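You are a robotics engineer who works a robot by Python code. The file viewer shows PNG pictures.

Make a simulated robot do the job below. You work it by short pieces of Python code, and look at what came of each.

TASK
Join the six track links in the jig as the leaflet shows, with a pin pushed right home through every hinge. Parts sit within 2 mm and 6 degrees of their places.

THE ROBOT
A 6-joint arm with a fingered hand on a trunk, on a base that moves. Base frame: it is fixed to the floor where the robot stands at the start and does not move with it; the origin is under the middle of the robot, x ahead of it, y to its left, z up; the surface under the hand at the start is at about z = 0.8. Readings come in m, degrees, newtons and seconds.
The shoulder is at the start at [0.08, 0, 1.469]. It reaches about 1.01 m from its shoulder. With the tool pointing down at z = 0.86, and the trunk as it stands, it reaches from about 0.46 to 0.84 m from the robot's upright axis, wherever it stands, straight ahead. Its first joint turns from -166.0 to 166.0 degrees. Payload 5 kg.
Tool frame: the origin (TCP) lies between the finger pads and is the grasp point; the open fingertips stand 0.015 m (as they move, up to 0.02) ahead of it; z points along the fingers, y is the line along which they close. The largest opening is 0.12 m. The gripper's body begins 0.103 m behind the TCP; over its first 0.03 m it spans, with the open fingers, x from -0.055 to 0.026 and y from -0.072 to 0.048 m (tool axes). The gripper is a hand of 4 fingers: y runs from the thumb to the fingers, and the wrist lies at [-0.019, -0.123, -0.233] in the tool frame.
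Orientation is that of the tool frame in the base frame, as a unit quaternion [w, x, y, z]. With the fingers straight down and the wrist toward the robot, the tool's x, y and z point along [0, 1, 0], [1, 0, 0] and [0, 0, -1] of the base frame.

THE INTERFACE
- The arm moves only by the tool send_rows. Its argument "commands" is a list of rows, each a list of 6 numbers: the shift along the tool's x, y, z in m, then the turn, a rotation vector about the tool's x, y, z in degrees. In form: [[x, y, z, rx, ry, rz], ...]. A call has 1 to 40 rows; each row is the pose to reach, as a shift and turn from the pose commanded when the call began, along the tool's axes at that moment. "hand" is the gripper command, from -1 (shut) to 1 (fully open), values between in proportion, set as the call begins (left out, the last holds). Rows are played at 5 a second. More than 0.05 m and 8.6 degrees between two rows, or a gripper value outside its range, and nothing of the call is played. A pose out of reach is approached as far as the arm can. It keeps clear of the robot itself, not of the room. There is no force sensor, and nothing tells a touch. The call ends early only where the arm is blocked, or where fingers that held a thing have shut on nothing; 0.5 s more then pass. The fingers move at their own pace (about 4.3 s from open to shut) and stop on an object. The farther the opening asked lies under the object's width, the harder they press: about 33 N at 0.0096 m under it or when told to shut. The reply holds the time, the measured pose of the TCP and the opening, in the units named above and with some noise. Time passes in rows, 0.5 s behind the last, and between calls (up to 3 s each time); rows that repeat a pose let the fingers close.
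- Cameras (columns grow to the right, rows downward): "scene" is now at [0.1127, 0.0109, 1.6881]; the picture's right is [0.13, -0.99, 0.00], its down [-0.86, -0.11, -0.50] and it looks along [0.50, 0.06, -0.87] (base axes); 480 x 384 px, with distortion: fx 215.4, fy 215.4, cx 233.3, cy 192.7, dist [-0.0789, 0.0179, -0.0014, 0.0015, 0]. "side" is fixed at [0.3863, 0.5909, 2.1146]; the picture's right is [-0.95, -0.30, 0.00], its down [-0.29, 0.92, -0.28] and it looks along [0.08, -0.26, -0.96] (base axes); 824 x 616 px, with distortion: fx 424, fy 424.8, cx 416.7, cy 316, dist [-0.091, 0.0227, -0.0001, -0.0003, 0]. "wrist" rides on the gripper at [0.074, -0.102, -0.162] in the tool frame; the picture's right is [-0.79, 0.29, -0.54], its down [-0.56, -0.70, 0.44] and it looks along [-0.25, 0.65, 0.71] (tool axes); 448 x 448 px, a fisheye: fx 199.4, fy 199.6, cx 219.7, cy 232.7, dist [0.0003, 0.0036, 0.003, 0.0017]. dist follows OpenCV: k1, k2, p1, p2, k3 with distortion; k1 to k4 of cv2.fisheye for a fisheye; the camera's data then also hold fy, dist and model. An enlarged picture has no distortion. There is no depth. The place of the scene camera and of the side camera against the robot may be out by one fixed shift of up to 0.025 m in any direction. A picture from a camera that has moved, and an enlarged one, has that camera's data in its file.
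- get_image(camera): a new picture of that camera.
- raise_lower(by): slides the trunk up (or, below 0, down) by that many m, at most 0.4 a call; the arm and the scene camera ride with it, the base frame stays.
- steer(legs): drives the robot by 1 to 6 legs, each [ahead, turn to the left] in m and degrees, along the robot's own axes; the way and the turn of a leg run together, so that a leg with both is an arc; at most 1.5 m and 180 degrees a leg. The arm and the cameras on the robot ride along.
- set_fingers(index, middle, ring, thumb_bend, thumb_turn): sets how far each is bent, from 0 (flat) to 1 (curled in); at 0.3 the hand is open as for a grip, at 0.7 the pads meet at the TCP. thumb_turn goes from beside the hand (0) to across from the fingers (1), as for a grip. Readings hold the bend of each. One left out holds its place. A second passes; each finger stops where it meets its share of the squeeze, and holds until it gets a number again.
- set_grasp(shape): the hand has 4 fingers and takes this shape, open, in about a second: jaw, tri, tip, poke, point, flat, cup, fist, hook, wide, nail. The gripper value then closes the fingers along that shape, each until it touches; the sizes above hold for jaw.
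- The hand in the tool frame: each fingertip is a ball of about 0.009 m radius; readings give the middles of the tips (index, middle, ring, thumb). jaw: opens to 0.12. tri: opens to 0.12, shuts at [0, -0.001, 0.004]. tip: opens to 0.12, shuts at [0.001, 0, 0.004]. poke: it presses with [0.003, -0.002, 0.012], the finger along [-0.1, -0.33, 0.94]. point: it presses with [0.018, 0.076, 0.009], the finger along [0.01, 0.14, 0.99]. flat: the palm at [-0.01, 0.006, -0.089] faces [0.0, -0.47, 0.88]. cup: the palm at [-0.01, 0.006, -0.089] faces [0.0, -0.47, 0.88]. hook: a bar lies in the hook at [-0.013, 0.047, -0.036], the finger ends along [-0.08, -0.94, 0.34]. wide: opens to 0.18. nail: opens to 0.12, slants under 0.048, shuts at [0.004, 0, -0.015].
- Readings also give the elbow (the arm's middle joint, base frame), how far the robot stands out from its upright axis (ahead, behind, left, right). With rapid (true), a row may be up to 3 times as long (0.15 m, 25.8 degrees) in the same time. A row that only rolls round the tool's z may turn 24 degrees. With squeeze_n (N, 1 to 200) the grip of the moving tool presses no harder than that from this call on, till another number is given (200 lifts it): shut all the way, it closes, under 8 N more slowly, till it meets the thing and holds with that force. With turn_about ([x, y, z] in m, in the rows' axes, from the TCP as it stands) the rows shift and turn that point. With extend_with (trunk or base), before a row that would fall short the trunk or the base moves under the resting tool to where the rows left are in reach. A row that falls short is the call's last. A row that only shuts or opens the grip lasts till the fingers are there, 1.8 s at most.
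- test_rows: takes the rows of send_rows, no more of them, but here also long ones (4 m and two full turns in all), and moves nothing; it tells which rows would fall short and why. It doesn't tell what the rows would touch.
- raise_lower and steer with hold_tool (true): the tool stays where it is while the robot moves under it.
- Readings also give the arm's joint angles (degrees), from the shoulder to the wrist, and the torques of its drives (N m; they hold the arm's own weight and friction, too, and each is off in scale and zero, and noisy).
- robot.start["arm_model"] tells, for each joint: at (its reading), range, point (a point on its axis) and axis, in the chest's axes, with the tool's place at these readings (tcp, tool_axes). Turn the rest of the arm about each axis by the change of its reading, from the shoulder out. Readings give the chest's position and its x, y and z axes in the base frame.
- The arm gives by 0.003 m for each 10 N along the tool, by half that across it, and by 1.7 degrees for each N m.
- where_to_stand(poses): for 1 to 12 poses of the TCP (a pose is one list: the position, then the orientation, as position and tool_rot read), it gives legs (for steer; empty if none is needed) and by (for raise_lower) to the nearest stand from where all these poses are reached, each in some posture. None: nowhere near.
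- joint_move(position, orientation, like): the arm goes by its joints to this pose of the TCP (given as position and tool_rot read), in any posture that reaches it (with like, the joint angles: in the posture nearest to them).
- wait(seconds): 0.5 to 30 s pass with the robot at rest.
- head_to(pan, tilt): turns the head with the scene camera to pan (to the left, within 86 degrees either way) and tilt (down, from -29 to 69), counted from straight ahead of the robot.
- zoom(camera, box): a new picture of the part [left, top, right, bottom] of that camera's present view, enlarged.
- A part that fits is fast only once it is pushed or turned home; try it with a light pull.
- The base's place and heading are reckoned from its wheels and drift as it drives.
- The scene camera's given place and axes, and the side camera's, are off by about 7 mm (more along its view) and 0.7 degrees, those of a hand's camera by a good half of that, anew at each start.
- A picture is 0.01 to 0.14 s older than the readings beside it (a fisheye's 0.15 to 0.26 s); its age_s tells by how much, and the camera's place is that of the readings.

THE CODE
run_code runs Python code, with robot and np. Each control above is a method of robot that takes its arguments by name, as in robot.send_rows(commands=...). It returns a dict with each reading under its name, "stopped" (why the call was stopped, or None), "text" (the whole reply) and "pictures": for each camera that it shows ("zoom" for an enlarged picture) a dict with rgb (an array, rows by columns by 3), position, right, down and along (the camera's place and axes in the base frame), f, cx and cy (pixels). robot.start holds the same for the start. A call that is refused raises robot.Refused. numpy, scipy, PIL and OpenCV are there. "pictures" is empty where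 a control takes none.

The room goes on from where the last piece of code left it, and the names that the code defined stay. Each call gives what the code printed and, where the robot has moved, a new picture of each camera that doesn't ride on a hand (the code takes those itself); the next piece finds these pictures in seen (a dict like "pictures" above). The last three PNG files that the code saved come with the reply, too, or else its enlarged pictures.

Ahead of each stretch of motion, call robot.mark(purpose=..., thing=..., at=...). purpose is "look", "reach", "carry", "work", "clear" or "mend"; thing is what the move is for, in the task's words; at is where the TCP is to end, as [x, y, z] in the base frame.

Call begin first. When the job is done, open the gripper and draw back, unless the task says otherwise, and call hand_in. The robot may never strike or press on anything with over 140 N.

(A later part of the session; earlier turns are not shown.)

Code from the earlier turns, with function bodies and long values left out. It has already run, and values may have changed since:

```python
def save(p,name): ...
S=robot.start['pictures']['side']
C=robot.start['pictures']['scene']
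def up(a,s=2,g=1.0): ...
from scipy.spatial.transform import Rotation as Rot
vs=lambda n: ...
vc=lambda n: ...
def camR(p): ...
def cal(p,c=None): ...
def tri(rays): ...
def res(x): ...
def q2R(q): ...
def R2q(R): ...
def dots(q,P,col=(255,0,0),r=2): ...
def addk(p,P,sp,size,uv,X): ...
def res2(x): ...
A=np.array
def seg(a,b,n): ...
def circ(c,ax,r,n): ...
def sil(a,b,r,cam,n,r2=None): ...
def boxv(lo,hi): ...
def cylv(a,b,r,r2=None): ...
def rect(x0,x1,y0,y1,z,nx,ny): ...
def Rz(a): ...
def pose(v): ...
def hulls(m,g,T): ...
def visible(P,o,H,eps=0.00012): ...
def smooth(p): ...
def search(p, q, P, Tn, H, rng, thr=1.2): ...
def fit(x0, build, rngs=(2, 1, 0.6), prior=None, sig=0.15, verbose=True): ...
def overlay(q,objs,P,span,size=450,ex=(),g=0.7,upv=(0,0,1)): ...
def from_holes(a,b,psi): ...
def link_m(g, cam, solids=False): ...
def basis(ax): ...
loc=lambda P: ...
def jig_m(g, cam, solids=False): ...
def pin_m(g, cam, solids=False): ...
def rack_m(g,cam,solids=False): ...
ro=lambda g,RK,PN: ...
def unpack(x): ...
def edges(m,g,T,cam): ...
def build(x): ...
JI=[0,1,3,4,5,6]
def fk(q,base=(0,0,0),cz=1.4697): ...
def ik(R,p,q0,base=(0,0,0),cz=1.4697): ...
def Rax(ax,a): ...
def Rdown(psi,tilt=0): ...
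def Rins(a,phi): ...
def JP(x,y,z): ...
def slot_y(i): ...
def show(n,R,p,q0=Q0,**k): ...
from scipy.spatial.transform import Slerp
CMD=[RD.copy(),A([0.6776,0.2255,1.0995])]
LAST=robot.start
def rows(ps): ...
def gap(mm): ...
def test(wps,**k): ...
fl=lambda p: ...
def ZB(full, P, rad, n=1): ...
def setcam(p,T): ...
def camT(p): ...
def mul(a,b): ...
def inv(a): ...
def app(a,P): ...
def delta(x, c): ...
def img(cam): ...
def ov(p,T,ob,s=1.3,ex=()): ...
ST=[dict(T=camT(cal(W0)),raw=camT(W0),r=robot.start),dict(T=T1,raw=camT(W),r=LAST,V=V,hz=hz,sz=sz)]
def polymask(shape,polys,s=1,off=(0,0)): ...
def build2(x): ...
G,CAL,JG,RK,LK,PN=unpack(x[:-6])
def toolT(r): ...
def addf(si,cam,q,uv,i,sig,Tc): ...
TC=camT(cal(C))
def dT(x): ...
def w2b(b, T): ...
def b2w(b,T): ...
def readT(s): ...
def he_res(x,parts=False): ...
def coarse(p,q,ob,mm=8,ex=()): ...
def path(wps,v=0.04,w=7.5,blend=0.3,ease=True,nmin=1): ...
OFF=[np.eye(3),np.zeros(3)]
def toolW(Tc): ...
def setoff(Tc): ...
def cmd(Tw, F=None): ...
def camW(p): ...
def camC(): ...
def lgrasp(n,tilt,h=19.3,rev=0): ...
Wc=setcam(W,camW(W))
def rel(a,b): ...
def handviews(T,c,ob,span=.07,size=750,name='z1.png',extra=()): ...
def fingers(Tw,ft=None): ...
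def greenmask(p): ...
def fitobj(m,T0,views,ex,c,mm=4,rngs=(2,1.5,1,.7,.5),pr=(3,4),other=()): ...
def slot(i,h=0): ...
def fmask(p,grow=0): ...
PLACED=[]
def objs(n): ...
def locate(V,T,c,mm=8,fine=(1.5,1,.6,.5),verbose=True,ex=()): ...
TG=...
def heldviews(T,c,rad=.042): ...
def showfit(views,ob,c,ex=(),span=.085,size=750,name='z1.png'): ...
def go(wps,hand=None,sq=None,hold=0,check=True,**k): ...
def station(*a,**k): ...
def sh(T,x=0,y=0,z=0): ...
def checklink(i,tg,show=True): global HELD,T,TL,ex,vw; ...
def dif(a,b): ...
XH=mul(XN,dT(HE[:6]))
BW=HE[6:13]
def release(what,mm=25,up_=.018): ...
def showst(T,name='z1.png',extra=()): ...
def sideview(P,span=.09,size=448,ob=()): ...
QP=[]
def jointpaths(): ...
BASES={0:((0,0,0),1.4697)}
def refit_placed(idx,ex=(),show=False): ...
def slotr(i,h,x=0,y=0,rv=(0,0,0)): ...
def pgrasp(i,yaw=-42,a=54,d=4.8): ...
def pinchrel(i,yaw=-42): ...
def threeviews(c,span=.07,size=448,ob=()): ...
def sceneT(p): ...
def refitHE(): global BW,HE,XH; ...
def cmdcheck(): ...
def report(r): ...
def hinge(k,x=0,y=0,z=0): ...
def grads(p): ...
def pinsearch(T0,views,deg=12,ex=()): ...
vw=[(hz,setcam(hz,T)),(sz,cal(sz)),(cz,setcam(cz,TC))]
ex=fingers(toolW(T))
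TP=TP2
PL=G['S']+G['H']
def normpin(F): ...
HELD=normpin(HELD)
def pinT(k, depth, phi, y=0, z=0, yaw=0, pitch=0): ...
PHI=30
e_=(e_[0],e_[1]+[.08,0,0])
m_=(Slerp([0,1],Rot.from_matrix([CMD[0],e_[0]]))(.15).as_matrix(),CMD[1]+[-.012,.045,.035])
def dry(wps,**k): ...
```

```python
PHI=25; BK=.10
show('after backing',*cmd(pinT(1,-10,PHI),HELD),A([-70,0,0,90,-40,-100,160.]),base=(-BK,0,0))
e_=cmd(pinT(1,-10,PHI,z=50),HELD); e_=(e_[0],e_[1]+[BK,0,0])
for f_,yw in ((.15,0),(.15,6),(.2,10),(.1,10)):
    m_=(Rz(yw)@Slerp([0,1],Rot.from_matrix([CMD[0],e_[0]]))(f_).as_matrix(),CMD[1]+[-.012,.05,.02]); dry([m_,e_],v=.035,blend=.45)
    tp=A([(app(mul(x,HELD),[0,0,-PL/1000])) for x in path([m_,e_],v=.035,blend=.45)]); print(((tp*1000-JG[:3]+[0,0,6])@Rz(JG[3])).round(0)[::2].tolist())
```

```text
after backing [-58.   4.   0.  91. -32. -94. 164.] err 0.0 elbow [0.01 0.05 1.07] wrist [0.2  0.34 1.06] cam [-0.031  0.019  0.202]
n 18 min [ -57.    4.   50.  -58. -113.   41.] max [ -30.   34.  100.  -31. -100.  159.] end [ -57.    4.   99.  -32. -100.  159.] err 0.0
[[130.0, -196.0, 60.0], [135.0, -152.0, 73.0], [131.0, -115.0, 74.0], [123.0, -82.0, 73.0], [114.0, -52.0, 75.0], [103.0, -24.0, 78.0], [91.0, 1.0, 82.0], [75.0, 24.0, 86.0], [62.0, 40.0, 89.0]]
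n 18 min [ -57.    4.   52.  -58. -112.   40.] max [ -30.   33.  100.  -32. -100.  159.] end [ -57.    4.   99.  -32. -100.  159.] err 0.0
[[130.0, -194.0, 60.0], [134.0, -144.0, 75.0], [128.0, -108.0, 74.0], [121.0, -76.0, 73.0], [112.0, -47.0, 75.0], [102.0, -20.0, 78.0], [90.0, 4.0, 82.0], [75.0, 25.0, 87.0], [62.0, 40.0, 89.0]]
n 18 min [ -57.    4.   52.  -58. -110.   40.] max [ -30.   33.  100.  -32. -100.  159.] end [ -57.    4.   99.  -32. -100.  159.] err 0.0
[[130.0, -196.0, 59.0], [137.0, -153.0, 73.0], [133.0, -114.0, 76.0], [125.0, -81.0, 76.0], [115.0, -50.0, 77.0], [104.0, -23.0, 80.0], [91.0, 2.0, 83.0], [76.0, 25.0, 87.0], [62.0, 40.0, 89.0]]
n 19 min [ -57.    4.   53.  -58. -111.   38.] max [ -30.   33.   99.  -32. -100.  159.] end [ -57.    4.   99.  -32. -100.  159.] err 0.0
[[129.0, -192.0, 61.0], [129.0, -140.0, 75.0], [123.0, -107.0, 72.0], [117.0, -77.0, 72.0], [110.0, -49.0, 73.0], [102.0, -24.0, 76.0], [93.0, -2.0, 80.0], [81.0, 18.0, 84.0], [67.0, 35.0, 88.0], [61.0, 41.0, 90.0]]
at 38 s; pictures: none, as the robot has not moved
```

```python
m_=(Rz(6)@Slerp([0,1],Rot.from_matrix([CMD[0],e_[0]]))(.15).as_matrix(),CMD[1]+[-.012,.05,.02])
go([m_,e_],v=.035,blend=.45)
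def baseT(r): x,y,h=r['robot x, y, heading']; return Rz(h),A([x,y,0.])
def chestT(r):
    U,_,Vt=np.linalg.svd(A(r['chest axes']).T); return U@Vt,A(r['chest position'])
r0=LAST; r=robot.steer(legs=[[-BK,0]]); print(r['text'])
D=mul(baseT(r),inv(baseT(r0))); CMD[:]=mul(D,CMD); report(r); print(cmdcheck()*1000)
W=img('wrist'); save(dict(rgb=up(W['rgb'],1.5,.8)),'z1.png')
```

```text
t 41.7 stop None pos [0.4462, 0.3072, 0.8924] d [-0.2  1.1  0.5] [-0.03 -0.15 -0.18] gap 0.0053 tips [0.003, 0.0107, 0.0046] [0.0017, -0.0142, 0.0022] q [-57.6, 4.0, 0.0, 99.3, -32.7, -100.6, 159.5] cz 1.47
time_s: 43.5
position: [0.3471, 0.308, 0.8909]
tool_rot: [-0.204, 0.932, -0.067, 0.291]
finger_gap: 0.0053
shape: tip
bend: [0.68, 1.0, 1.0, 0.67, 1.0]
fingertips: [[0.003, 0.0107, 0.0046], [-0.0109, -0.0028, -0.0683], [-0.0333, -0.0048, -0.0781], [0.0017, -0.0142, 0.0022]]
joint angles: [-57.5, 4.0, 0.0, 99.3, -32.5, -100.6, 159.3]
joint torques: [-0.41, 13.03, -0.15, 8.39, -1.19, 0.28, -0.11]
elbow: [0.017, 0.0563, 1.0672]
trunk travel left (down, up): [-0.748, 0.092]
robot x, y, heading: [-0.0994, -0.0004, -0.1]
stands out: [0.466, 0.296, 0.406, 0.338]
chest position: [-0.0981, 0.0006, 1.4687]
chest axes: [[1.0, 0.0007, -0.0009], [-0.0007, 1.0, -0.0001], [0.0009, 0.0001, 1.0]]
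head pan, tilt: [7.4, 60.0]
t 43.5 stop None pos [0.3471, 0.308, 0.8909] d [-2.1  3.3 -1. ] [-0.05  0.04  0.07] gap 0.0053 tips [0.003, 0.0107, 0.0046] [0.0017, -0.0142, 0.0022] q [-57.5, 4.0, 0.0, 99.3, -32.5, -100.6, 159.3] cz 1.4687
[[-2.3265  2.7868 -0.6766]
 [-2.8848  2.0151 -0.1094]
 [-2.1645  2.052  -0.465 ]
 [-2.5648  2.444  -1.5134]]
at 43 s; pictures: scene, side, z1.png
```

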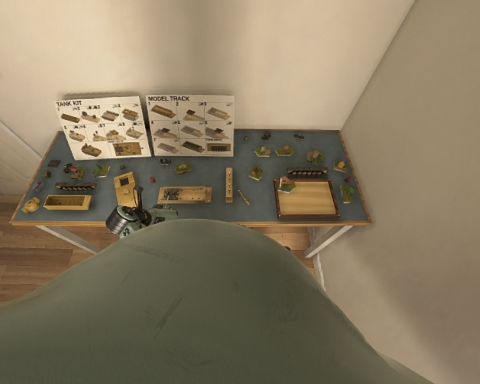

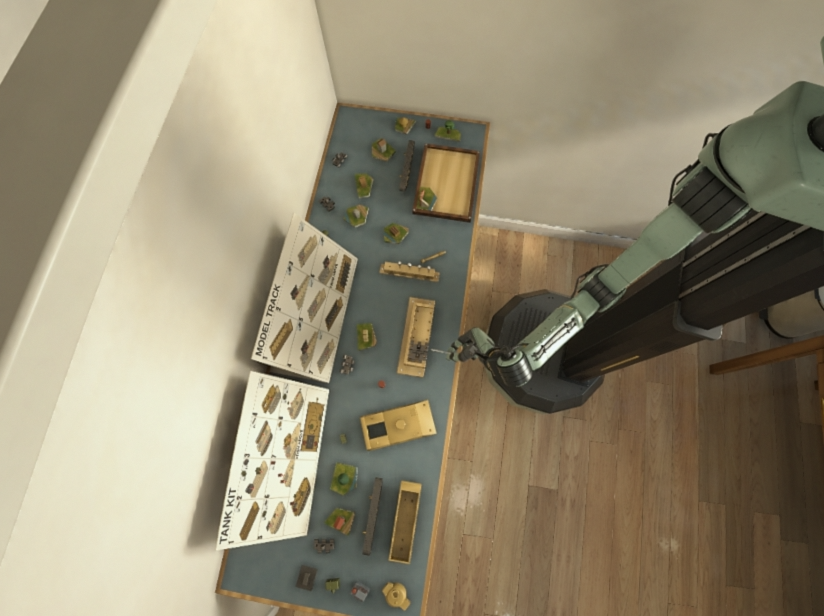

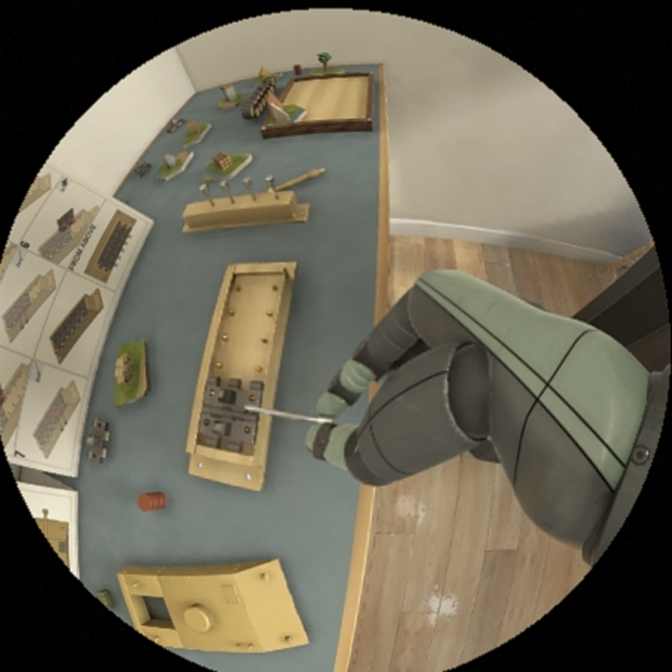

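```python
CMD[1]=CMD[1]+A([-2.5,2.3,-.7])/1000; CMD[0]=Rz(.07)@CMD[0]; STAND=1
XC=mul(inv(w2b(BW,TC)),camT(C))   # true scene camera -> its given pose
def sceneloc(tg=('jigall','rack','l2'),mm=3):
    global CF,TCn
    CF=img('scene'); Tc=b2w(BW,mul(camT(CF),inv(XC))); F=setcam(CF,Tc); V=[]
    for t in tg:
        P,rad,n=TG[t]() if t in TG else (pose(LK[t])[1]+[0,0,.01],.05,t); p=ZB(F,P,rad); p['mask']=greenmask(p); V.append((p,n))
    TCn=locate(V,Tc,JP(0,0,30),mm); CF=setcam(CF,TCn); sceneloc.V=V; return TCn
def sceneT(p): return TCn
TG['jigall']=lambda:(JP(0,20,30),.085,'jig')
refit_placed([0,1])
c0=hinge(1); T=station(['jl','jr','l2','rack'],c0,mm=4,held=[(pin_m,HELD)]); sceneloc()
def pinrel(k,TP):
    tip=app(TP,[0,0,-PL/1000]); d=Rz(-JG[3])@(-TP[0][:,2]); return np.r_[Rz(-JG[3])@(tip-hinge(k))*1000,np.degrees(np.arctan2(d[1],d[0])),np.degrees(np.arcsin(-d[2]))].round(2)
def measpin(k,deg=8,scene=True,show=True,span=.085,size=560):
    global TP,vw,ex,HELD
    T0=mul(toolW(T),HELD); cm=app(T0,[0,0,-.038]); ex=fingers(toolW(T)); oth=[h for m,g,t in objs('jig') for h in hulls(m,g,t)]
    hz=fmask(ZB(Wc,cm,.04,3)); sz=ZB(cal(S),cm,.06,3); sz['mask']=greenmask(sz); vw=[(hz,setcam(hz,T)),(sz,cal(sz))]
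    if scene: cz=ZB(CF,cm,.05,3); cz['mask']=greenmask(cz); vw.append((cz,setcam(cz,TCn)))
    T1=pinsearch(T0,vw,deg) if deg else T0; hc=app(T1,[0,0,-.0055])
    x=fit(np.zeros(6),lambda x:[(p,q,[(pin_m,G,mul(delta(x,hc),T1))],oth+([] if q['cam']=='wrist' else ex)) for p,q in vw],rngs=(1.5,1,.7,.5),prior=lambda x:np.r_[x[:3]/.7,x[3:6]/3])
    TP=mul(delta(x,hc),T1); H0=HELD; HELD=normpin(mul(inv(toolW(T)),TP))
    print('tip x y z, yaw, dip',pinrel(k,TP),'expected',pinrel(k,T0),'head',app(HELD,[0,0,-.0055])*1000,'dir',-HELD[0][:,2])
    if show: showfit(vw,[(pin_m,G,TP)]+objs('jig'),cm,ex,span=span,size=size)
measpin(1,12)
```

```text
fit n [[167, 242, 241]] rms 0.109
placed [-0.25  0.08 -0.69 -0.26 -0.28 -0.06 -0.05  0.08]
fit n [[79, 197, 173], [131, 0, 0], [218], [140, 78, 80, 80, 28]] rms 0.109
vs reading [-0.67  0.27 -2.65 -0.06 -0.03  0.05] sd [0.03 0.03 0.07 0.01 0.02 0.01]
OFF [0.24 0.08 1.07] [-0.02  0.05  0.03]
fit n [[217, 198, 210], [146, 79, 71, 78, 57], [218]] rms 0.131
fit n [[94], [62], [72]] rms 0.108
tip x y z, yaw, dip [-8.44 -3.66 48.45 -3.19  1.96] expected [-8.97 -0.15 50.79 -0.    0.05] head [0.5746 0.0916 4.6524] dir [ 0.777  -0.076   0.6248]
at 43 s; pictures: z1.png
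```

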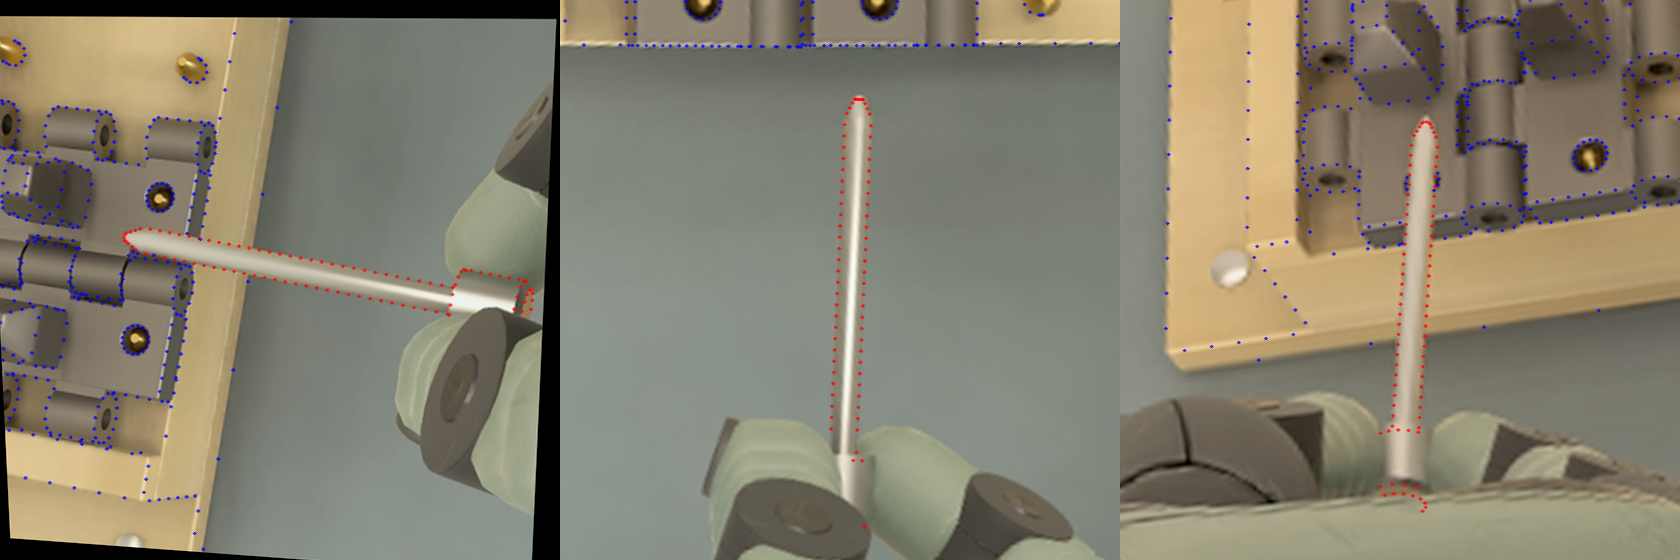

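```python
G.update(S=55.2,tl=3.1,tr=.55); PL=G['S']+G['H']
def hingey(k): return float((Rz(-JG[3])@(app(PLACED[k-1],A([-G['L']/2,-G['pp']/2,5])/1000)-hinge(k)))[1]*1000)
print(hingey(1))
e_=cmd(pinT(1,-4,PHI,y=hingey(1)),HELD); assert dry([e_],v=.02)<1
go([e_],v=.02,hold=1)
T=station(['jl','jr','l2','rack'],c0,mm=3,held=[(pin_m,HELD)]); sceneloc(); measpin(1,6)
```

```text
0.42106162542867437
n 5 min [-58.   2.  92. -33. -99. 160.] max [-58.   4.  98. -33. -90. 162.] end [-58.   2.  92. -33. -90. 162.] err 0.0
t 44.9 stop None pos [0.3517, 0.3082, 0.8418] d [ 1.3 -0.1  1.5] [-0.18  0.19 -0.09] gap 0.005 tips [0.003, 0.0107, 0.0046] [0.0017, -0.0142, 0.0022] q [-57.3, 2.6, 0.0, 91.8, -33.2, -90.4, 161.8] cz 1.4696
fit n [[85, 206, 208], [131, 0, 0], [216], [140, 81, 82, 80, 36]] rms 0.11
vs reading [ 1.53  1.26 -0.81 -0.13 -0.15 -0.04] sd [0.03 0.03 0.06 0.01 0.02 0.01]
OFF [ 2.52 -0.13  0.37] [-0.18  0.4  -0.16]
fit n [[216, 200, 214], [146, 80, 70, 77, 57], [216]] rms 0.133
fit n [[87], [62], [73]] rms 0.125
tip x y z, yaw, dip [-2.   -0.15 -0.82 -0.17  0.82] expected [-1.82 -0.33 -1.12 -0.19  0.37] head [ 0.8033 -0.3603  4.0267] dir [ 0.7727 -0.073   0.6306]
at 45 s; pictures: scene, side, z1.png
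```

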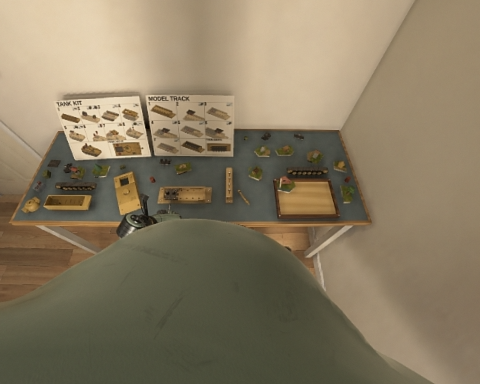

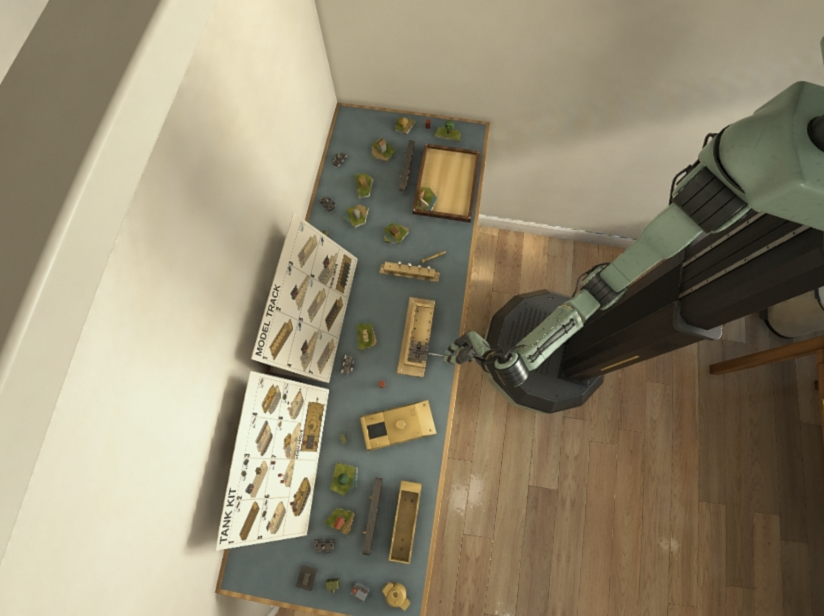

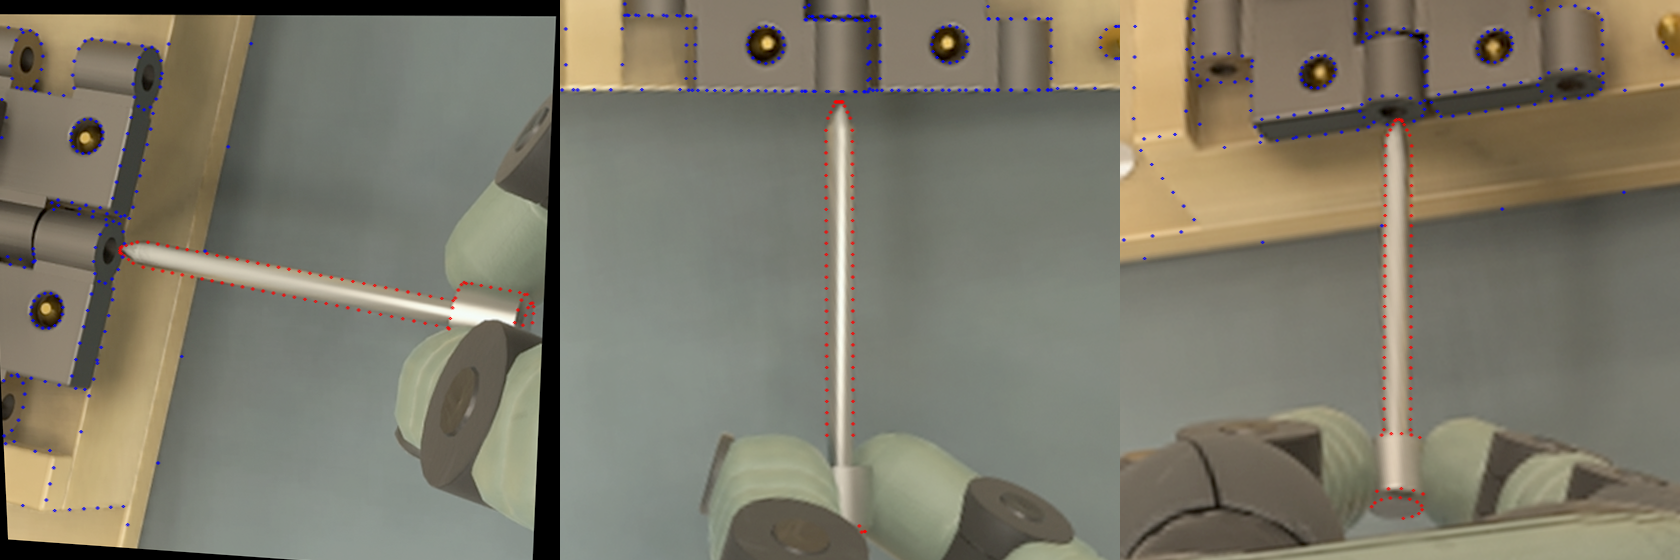

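```python
robot.mark(purpose='work',thing='push the first pin into its hinge',at=fl(cmd(pinT(1,49,PHI),HELD)[1]))
go([cmd(pinT(1,-1.5,PHI,y=.4),HELD),cmd(pinT(1,7,PHI,y=.3),HELD)],v=[.002,.004],hold=1)
T=station(['jl','jr','l2','rack'],c0,mm=3,held=[(pin_m,HELD)]); sceneloc(); measpin(1,4)
```

```text
t 46.2 stop None pos [0.3569, 0.3078, 0.8393] d [-2.4 -2.1 -0.9] [-0.46  0.23  0.28] gap 0.0046 tips [0.003, 0.0107, 0.0046] [-0.0008, -0.0143, 0.0026] q [-56.9, 2.7, 0.0, 91.2, -33.7, -89.0, 161.5] cz 1.4696
fit n [[82, 167, 193], [130, 0, 0], [214], [140, 81, 81, 81, 29]] rms 0.115
vs reading [ 0.06  1.07 -0.48  0.01 -0.01  0.09] sd [0.03 0.03 0.07 0.01 0.02 0.01]
OFF [-1.92 -0.75  0.58] [-0.3   0.3   0.27]
fit n [[215, 190, 206], [146, 78, 70, 78, 56], [217]] rms 0.137
fit n [[72], [55], [54]] rms 0.124
tip x y z, yaw, dip [ 2.2   2.99  0.96  2.44 -1.12] expected [ 2.52  0.82  0.28  0.43 -0.08] head [ 0.3627 -0.2358  4.1719] dir [ 0.7708 -0.1123  0.6271]
at 46 s; pictures: scene, side, z1.png
```

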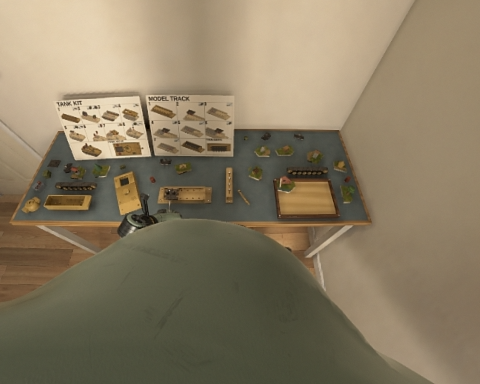

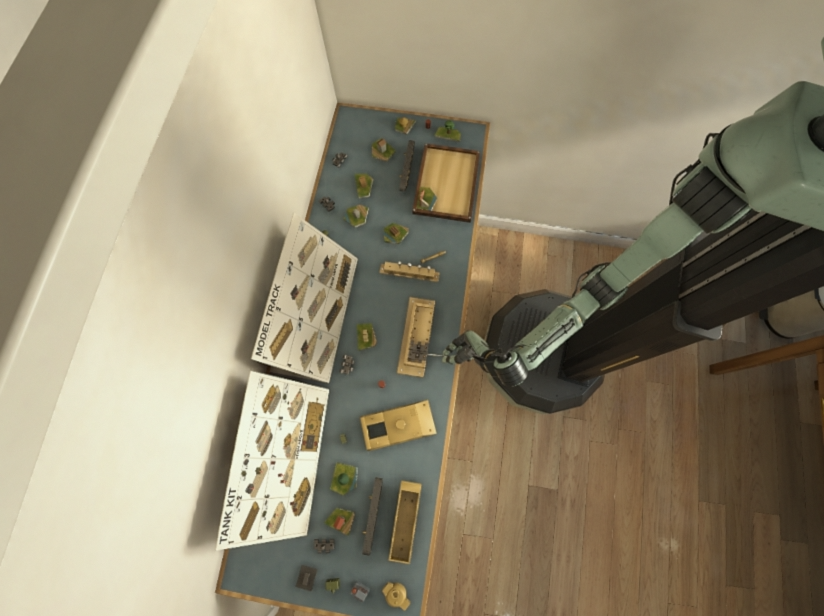

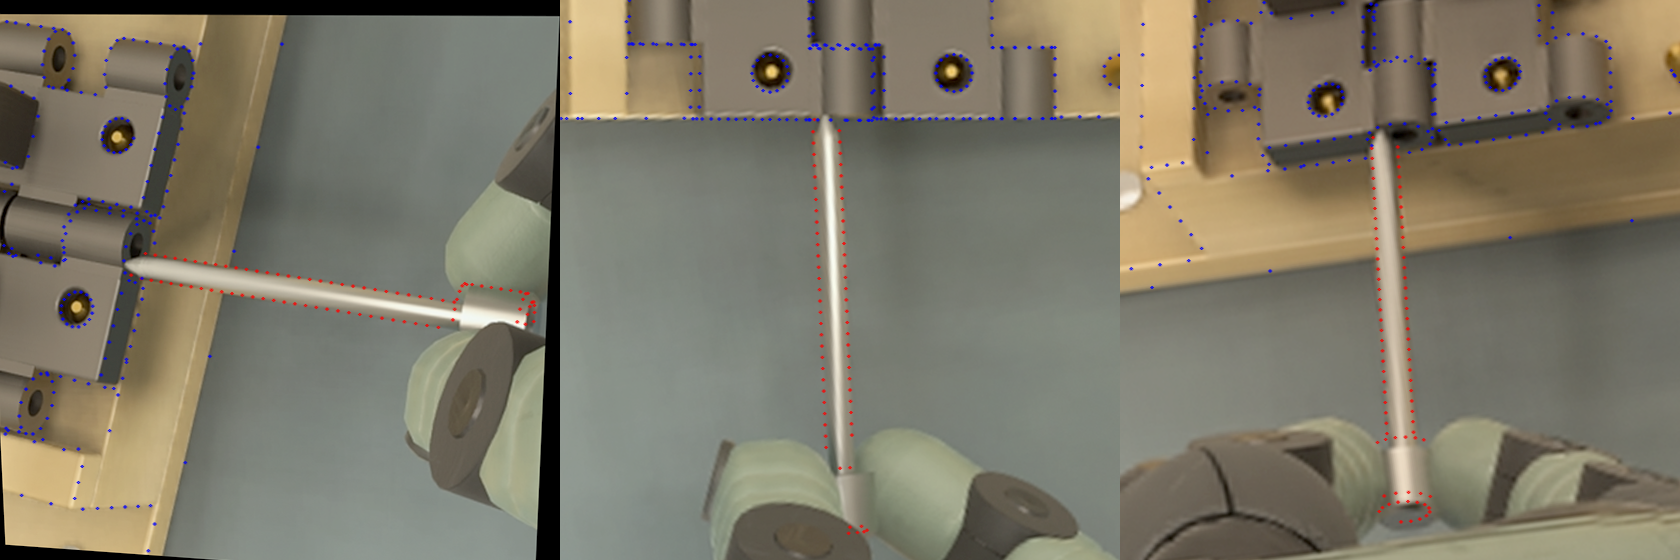

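```python
BASES[1]=((-.098,0,0),1.4697); jointpaths()
b=dict(base=BASES[1][0]); q=QP[-2][-1]; tipT=app(HELD,[0,0,-PL/1000])
def tipq(q): R,p,_=fk(q,**b); return Rz(-JG[3])@(R@tipT+p)*1000
J=A([tipq(q+np.eye(7)[j]*.1)-tipq(q) for j in JI]); print('tip mm per 0.1 deg',J.round(2))
print('descent',np.diff(QP[-2],axis=0)[:,JI].round(2)); print('advance',np.diff(np.r_[[q],QP[-1]],axis=0)[:,JI].round(2))
for s in ST[-14:]:
    if s['np']==0: continue
    bb=BASES[s['stand']][0]; qc=ik(*s['cmd'],A(s['r']['joint angles']),base=bb)[0]; Tv=mul(w2b(BW,s['T']),inv(XH)); qv=ik(*Tv,qc,base=bb)[0]; Q=QP[s['np']-1]; Qa=np.r_[[QP[s['np']-2][-1]],Q]; d=np.diff(Qa,axis=0); d=d[np.abs(d).sum(1)>1e-3][-2:].sum(0)
    print(s['r']['time_s'],'vis',(qv-qc)[JI].round(2),'enc',(A(s['r']['joint angles'])-qc)[JI].round(2),'last',d[JI].round(1),(A(s['r']['chest position'])*1000).round(1))
```

```text
tip mm per 0.1 deg [[ 0.44 -0.83 -0.  ]
 [ 0.72  0.83  0.87]
 [ 0.26  0.3   0.78]
 [-0.27  0.27 -0.34]
 [ 0.26  0.43  0.17]
 [ 0.05 -0.14  0.08]]
descent [[-0.01 -0.54 -1.97 -0.15  2.91  0.76]
 [-0.   -0.53 -2.51 -0.28  3.51  0.94]
 [ 0.   -0.24 -1.54 -0.21  2.06  0.57]
 [ 0.   -0.06 -0.45 -0.07  0.59  0.16]
 [ 0.    0.    0.    0.    0.    0.  ]]
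advance [[-0.24 -0.25 -0.08 -0.56  0.73  0.53]
 [ 0.29  0.24 -0.29  0.01  0.21 -0.21]
 [ 0.36  0.3  -0.35  0.03  0.24 -0.27]
 [ 0.21  0.18 -0.21  0.02  0.14 -0.16]
 [ 0.06  0.05 -0.06  0.    0.04 -0.04]
 [ 0.    0.    0.    0.    0.    0.  ]]
12.8 vis [-0.25 -0.16  0.17 -0.09  0.08  0.45] enc [-0.07 -0.12  0.24  0.05  0.12  0.17] last [ 0.  -0.  -0.4 -0.1  0.4  0.2] [  -0.2    0.2 1469.7]
13.9 vis [-0.07  0.05  0.17  0.15 -0.31  0.09] enc [ 0.13 -0.    0.27  0.22  0.06 -0.01] last [ 0.2  0.1 -0.5  0.4  0.2 -0.8] [  -0.3   -1.6 1469.1]
19.4 vis [-0.11  0.1  -0.42 -0.16  0.11  0.3 ] enc [ 0.04  0.14 -0.36 -0.1   0.07  0.15] last [ 0.1  0.3 -2.6 -0.4  2.2  0.7] [   0.4   -0.4 1469.8]
21.0 vis [-0.24  0.06 -0.18 -0.34 -0.1   0.26] enc [-0.02  0.14 -0.01 -0.13 -0.37 -0.03] last [ 0.4  0.5 -0.8  1.2 -0.4 -1. ] [   0.3   -0.5 1469.8]
24.1 vis [-0.49  0.17  0.15 -0.41 -0.7   0.59] enc [-0.33  0.17  0.1  -0.41 -0.47  0.42] last [-0.  -0.2 -1.4 -0.2  1.5  0.5] [   0.4   -0.5 1469.8]
25.4 vis [-0.45 -0.16  0.4  -0.65 -0.13  0.43] enc [-0.1   0.01  0.42 -0.28 -0.22 -0.04] last [-0.  -0.  -0.4 -0.1  0.4  0.1] [  -0.1    0.6 1470. ]
26.7 vis [-0.09 -0.21  0.18  0.02  0.19  0.26] enc [ 0.06 -0.11  0.3   0.11  0.09  0.01] last [ 0.  -0.  -0.2 -0.   0.2  0.1] [   1.     1.2 1469.9]
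32.8 vis [-0.2   0.21 -0.   -0.1  -0.48 -0.15] enc [ 0.01  0.86 -1.12  0.12 -0.16  0.23] last [ 0.2  3.8 -9.8  0.2  3.6  5. ] [   0.6    1.  1469.4]
34.5 vis [-0.17  0.4  -1.03  0.13  0.1   0.62] enc [-0.05 -0.19  0.69  0.05 -0.29 -0.3 ] last [-0.   0.3 -1.   0.   0.4  0.6] [   0.7    0.9 1470. ]
36.0 vis [-0.1   0.   -0.21  0.28  0.14  0.32] enc [ 0.07 -0.63  1.55  0.23 -0.32 -0.65] last [-0.   1.4 -3.3 -0.2  0.8  1.5] [   0.9    1.  1470. ]
37.9 vis [-0.2   0.15 -0.68  0.06  0.16  0.57] enc [-0.03 -0.1   0.24  0.02 -0.08  0.09] last [ 0.  -0.4  1.9 -0.2 -0.8 -1.3] [   0.9    1.1 1470. ]
43.5 vis [ 0.04  0.06  0.13  0.01 -0.16 -0.18] enc [ 0.29  0.06 -0.06 -0.    0.1  -0.23] last [-2.4 -0.8 -0.3 -0.6  1.6  7.1] [ -98.1    0.6 1468.7]
44.9 vis [ 0.42  0.42 -0.26  0.26 -0.31 -0.5 ] enc [ 0.51  0.34 -0.13  0.05 -0.23 -0.54] last [ 0.  -0.3 -2.  -0.3  2.6  0.7] [-100.9    1.1 1469.6]
46.2 vis [-0.08 -0.13  0.37  0.11 -0.44 -0.51] enc [ 0.23 -0.08  0.24  0.06 -0.2  -0.69] last [ 0.3  0.2 -0.3  0.   0.2 -0.2] [-101.2   -0.4 1469.6]
at 46 s; pictures: none, as the robot has not moved
```

```python
robot.mark(purpose='mend',thing='first pin, off the knuckle face',at=fl(cmd(pinT(1,-12,PHI),HELD)[1]))
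XA=Rz(JG[3])@A([1.,0,0])
def mv(x=0,y=0,z=0): return CMD[0],CMD[1]+Rz(JG[3]+BW[5])@A([x,y,z])/1000
go([mv(-19)],v=.007,hold=2)
def look(k,deg=5,tg=('jl','jr','l2','rack'),scene=True,**kw):
    global T
    T=station(list(tg),hinge(k),mm=3,held=[(pin_m,HELD)])
    if scene: sceneloc()
    measpin(k,deg,scene,**kw)
look(1,size=420)
```

```text
t 47.7 stop None pos [0.3398, 0.3069, 0.8412] d [-0.7 -0.2  1. ] [-0.22  0.08  0.33] gap 0.0046 tips [0.003, 0.0107, 0.0046] [0.0007, -0.0138, 0.003] q [-58.9, 1.1, 0.0, 93.0, -34.0, -90.2, 163.2] cz 1.4692
fit n [[83, 168, 200], [134, 0, 0], [201], [140, 79, 80, 81, 31]] rms 0.119
vs reading [ 1.23  0.91  0.14 -0.07 -0.08  0.01] sd [0.04 0.03 0.06 0.01 0.02 0.01]
OFF [ 1.38 -0.41  0.15] [-0.28  0.16  0.21]
fit n [[214, 189, 211], [145, 79, 71, 77, 61], [215]] rms 0.135
fit n [[84], [72], [74]] rms 0.125
tip x y z, yaw, dip [-13.66   0.88   0.17   0.45  -0.05] expected [-13.37   2.77   0.68   2.38  -1.25] head [ 0.47   -0.6384  3.4412] dir [ 0.7705 -0.073   0.6332]
at 48 s; pictures: scene, side, z1.png
```

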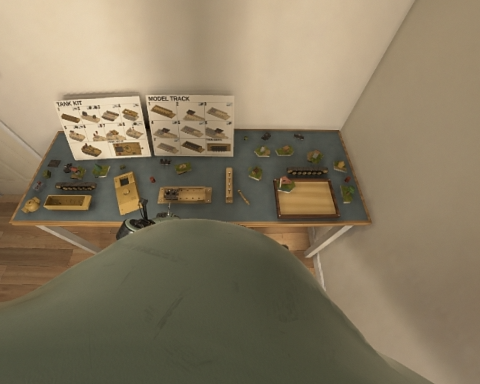

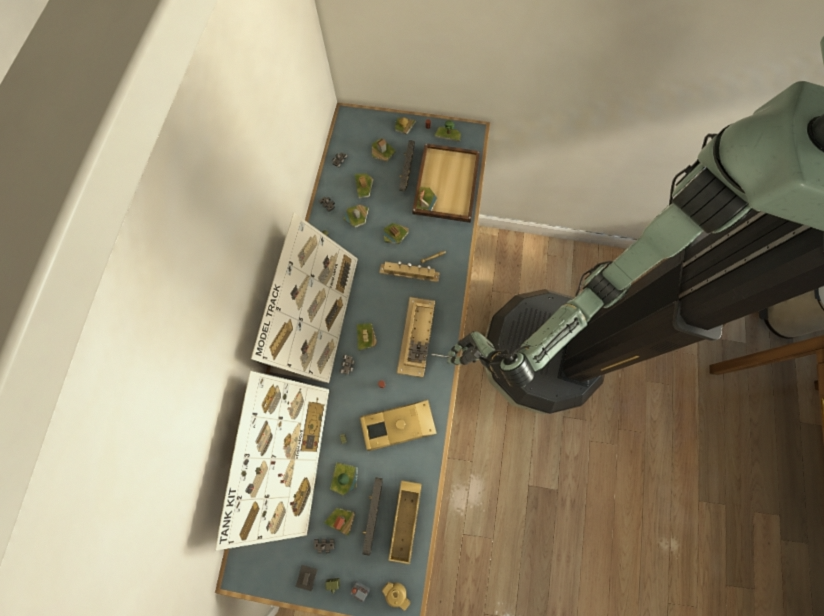

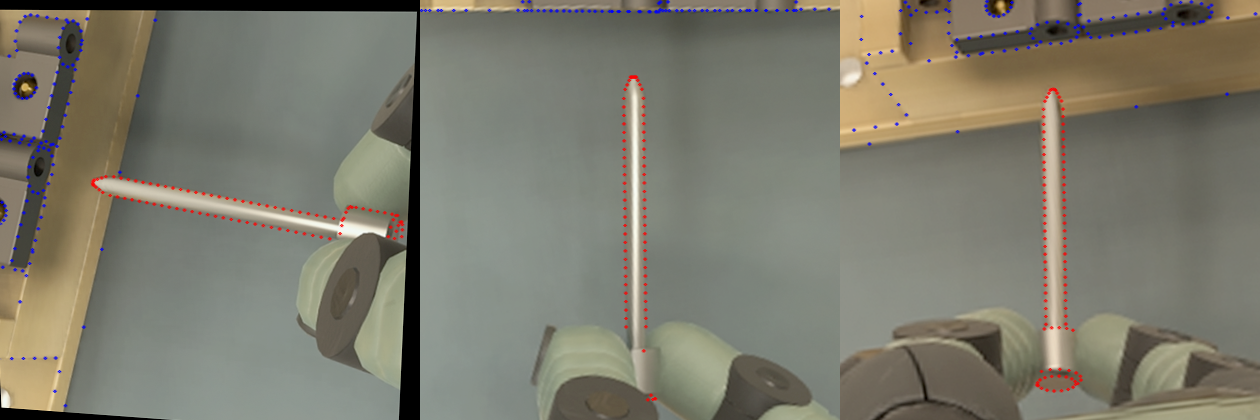

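```python
robot.mark(purpose='work',thing='push the first pin into its hinge',at=fl(cmd(pinT(1,49,PHI),HELD)[1]))
go([mv(12,-.5,0)],v=.003,hold=2)
refit_placed([0,1]); print('hole y',hingey(1))
look(1,size=420)
```

```text
t 49.6 stop None pos [0.3521, 0.3079, 0.84] d [-0.4 -0.5 -0.2] [-0.22  0.08  0.33] gap 0.0046 tips [0.003, 0.0107, 0.0046] [0.0007, -0.0138, 0.003] q [-57.5, 2.2, 0.0, 91.8, -33.9, -89.3, 162.1] cz 1.4692
fit n [[176, 238, 228]] rms 0.106
placed [ 0.29  0.1   0.53 -0.15 -0.25 -0.21 -0.03  0.09]
hole y -0.15388465472741567
fit n [[85, 195, 188], [130, 0, 0], [215], [140, 80, 82, 78, 31]] rms 0.11
vs reading [ 1.27  0.36 -0.16  0.   -0.07  0.14] sd [0.03 0.03 0.06 0.01 0.02 0.01]
OFF [1.43 0.06 0.42] [-0.22  0.23  0.21]
fit n [[219, 197, 207], [146, 79, 70, 76, 56], [221]] rms 0.131
fit n [[88], [71], [84]] rms 0.132
tip x y z, yaw, dip [-1.56  0.75  0.07  0.45  0.44] expected [-1.62  0.83  0.38  0.44  0.01] head [ 0.6242 -0.6269  3.3584] dir [ 0.7664 -0.07    0.6386]
at 50 s; pictures: scene, side, z1.png
```

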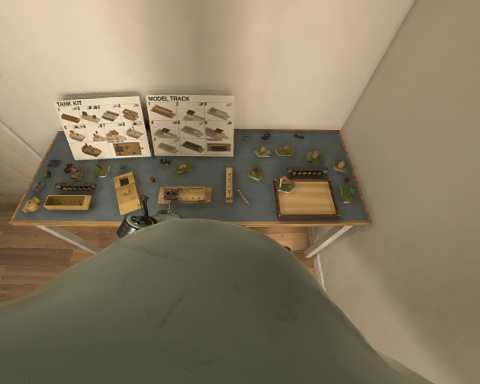

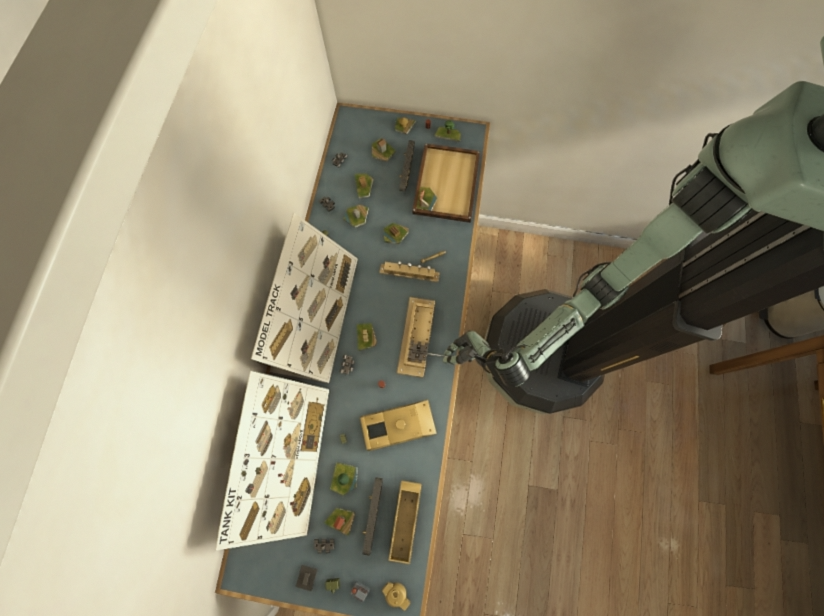

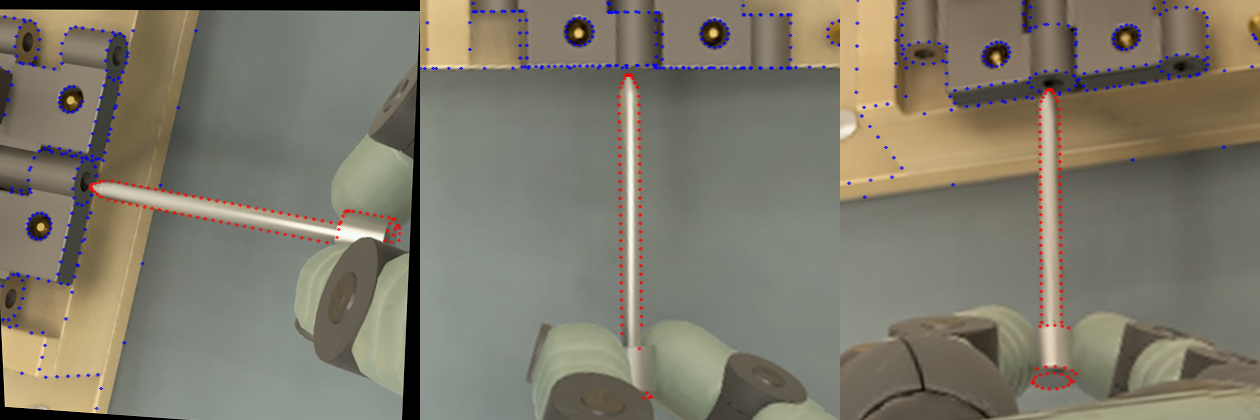

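```python
go([mv(1,-.9,.1),mv(7,-1.0,.15)],v=[.0012,.0025],hold=1)
look(1,deg=3,size=420)
```

```text
t 51.1 stop None pos [0.3609, 0.3083, 0.8403] d [ 1.4 -0.1 -0. ] [-0.22  0.08  0.33] gap 0.0046 tips [0.003, 0.0107, 0.0046] [0.0007, -0.0138, 0.003] q [-56.7, 2.8, 0.0, 91.1, -33.8, -88.7, 161.5] cz 1.4692
fit n [[84, 199, 185], [130, 0, 0], [218], [140, 80, 81, 79, 33]] rms 0.11
vs reading [-0.68  1.74 -0.36 -0.05 -0.13  0.11] sd [0.03 0.03 0.06 0.01 0.02 0.01]
OFF [ 0.79  0.07 -0.24] [-0.25  0.24  0.22]
fit n [[218, 199, 211], [145, 79, 70, 76, 60], [218]] rms 0.131
fit n [[78], [56], [69]] rms 0.122
tip x y z, yaw, dip [ 5.26 -0.1  -0.68  0.52  0.75] expected [ 4.76 -0.12 -0.44  0.46  0.45] head [ 1.0665 -0.655   3.6143] dir [ 0.7632 -0.0686  0.6426]
at 51 s; pictures: scene, side, z1.png
```

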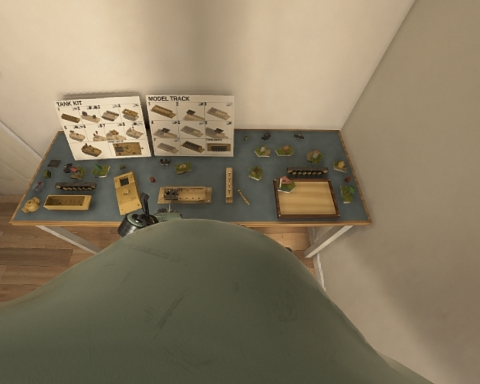

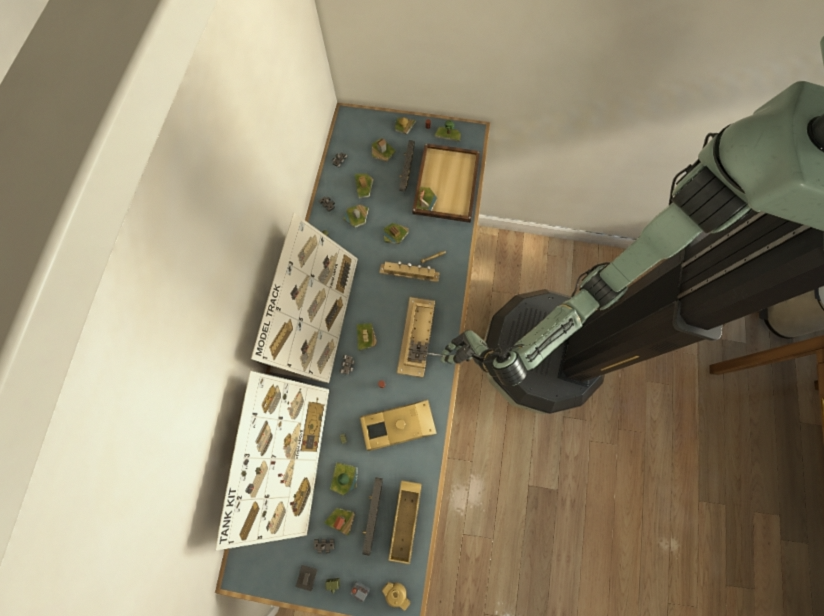

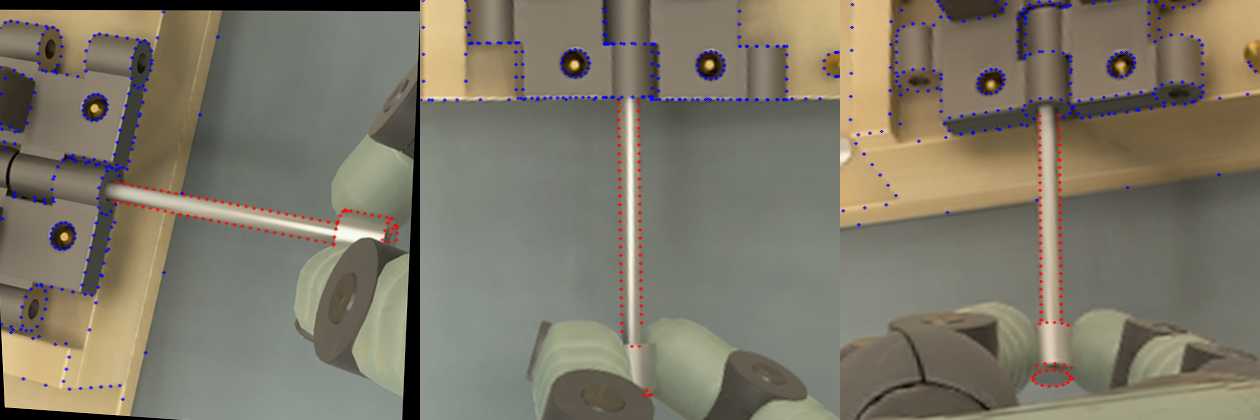

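```python
go([mv(22,.4,-.1)],v=.005,hold=1)
look(1,deg=0,size=420)
```

```text
t 52.8 stop None pos [0.3815, 0.3122, 0.8398] d [ 0.3  0.1 -0.4] [-0.22  0.08  0.33] gap 0.0046 tips [0.003, 0.0107, 0.0046] [0.0007, -0.0138, 0.003] q [-54.5, 5.0, 0.0, 88.2, -33.6, -87.1, 160.0] cz 1.4692
fit n [[84, 196, 172], [124, 0, 0], [214], [145, 80, 81, 80, 36]] rms 0.107
vs reading [-0.71  0.89 -1.3  -0.15 -0.21  0.14] sd [0.03 0.03 0.07 0.01 0.02 0.01]
OFF [ 0.9   0.76 -0.6 ] [-0.24  0.28  0.23]
fit n [[217, 197, 209], [146, 79, 70, 76, 57], [220]] rms 0.132
fit n [[57], [35], [42]] rms 0.1
tip x y z, yaw, dip [27.27  0.05 -1.22 -0.3   0.49] expected [27.32  0.96 -1.16  0.52  0.78] head [ 0.8394 -0.4521  3.8263] dir [ 0.7706 -0.0578  0.6347]
at 53 s; pictures: scene, side, z1.png
```

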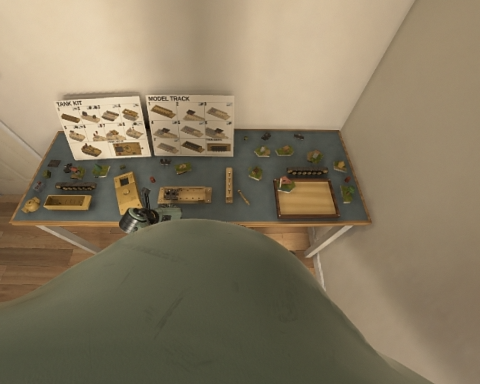

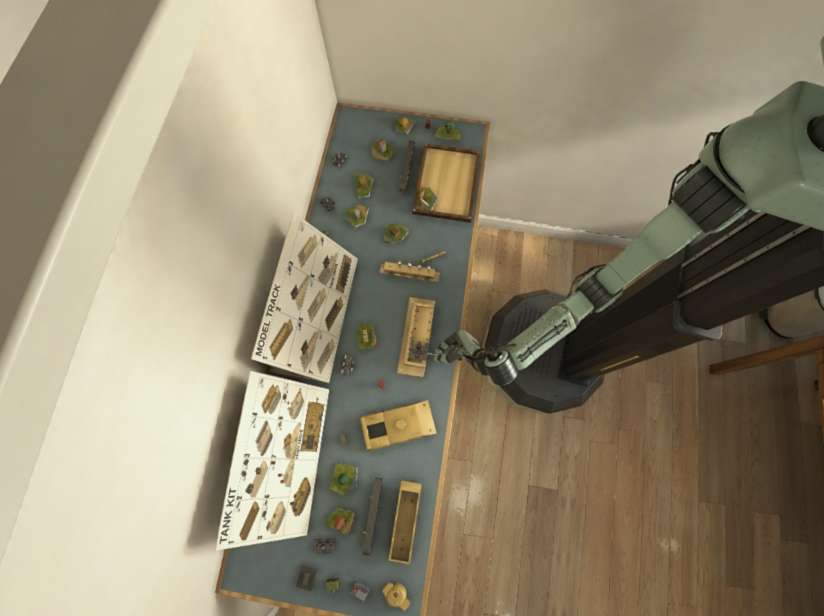

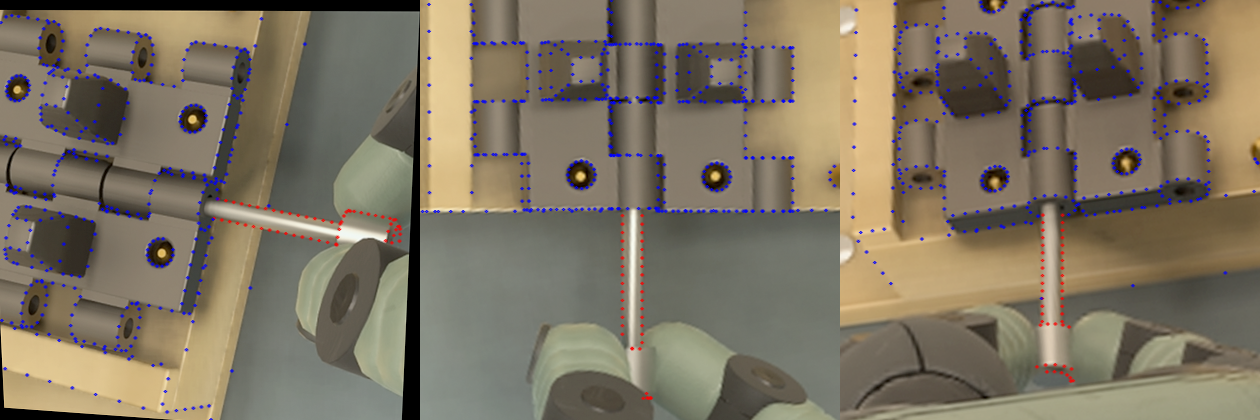

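```python
go([mv(21.5,-.4,.5)],v=.005,hold=1)
look(1,deg=0,size=480)
```

```text
t 54.5 stop None pos [0.4032, 0.3153, 0.8403] d [ 0.7  0.4 -0.4] [-0.22  0.08  0.33] gap 0.0046 tips [0.003, 0.0107, 0.0046] [0.0007, -0.0138, 0.003] q [-52.4, 7.2, 0.0, 85.8, -33.4, -85.6, 158.4] cz 1.4692
fit n [[75, 187, 168], [122, 0, 0], [222], [145, 78, 81, 79, 37]] rms 0.104
vs reading [ 0.23  0.52 -0.52  0.07 -0.21  0.16] sd [0.03 0.03 0.07 0.01 0.02 0.01]
OFF [1.27 0.64 0.17] [-0.21  0.24  0.22]
fit n [[206, 191, 204], [146, 80, 69, 77, 57], [218]] rms 0.129
fit n [[31], [16], [10]] rms 0.086
tip x y z, yaw, dip [49.05  0.31 -1.34  0.44  1.6 ] expected [48.96 -0.53  0.1  -0.31  0.45] head [ 0.7761 -0.4085  4.0818] dir [ 0.7551 -0.0611  0.6527]
at 55 s; pictures: scene, side, z1.png
```

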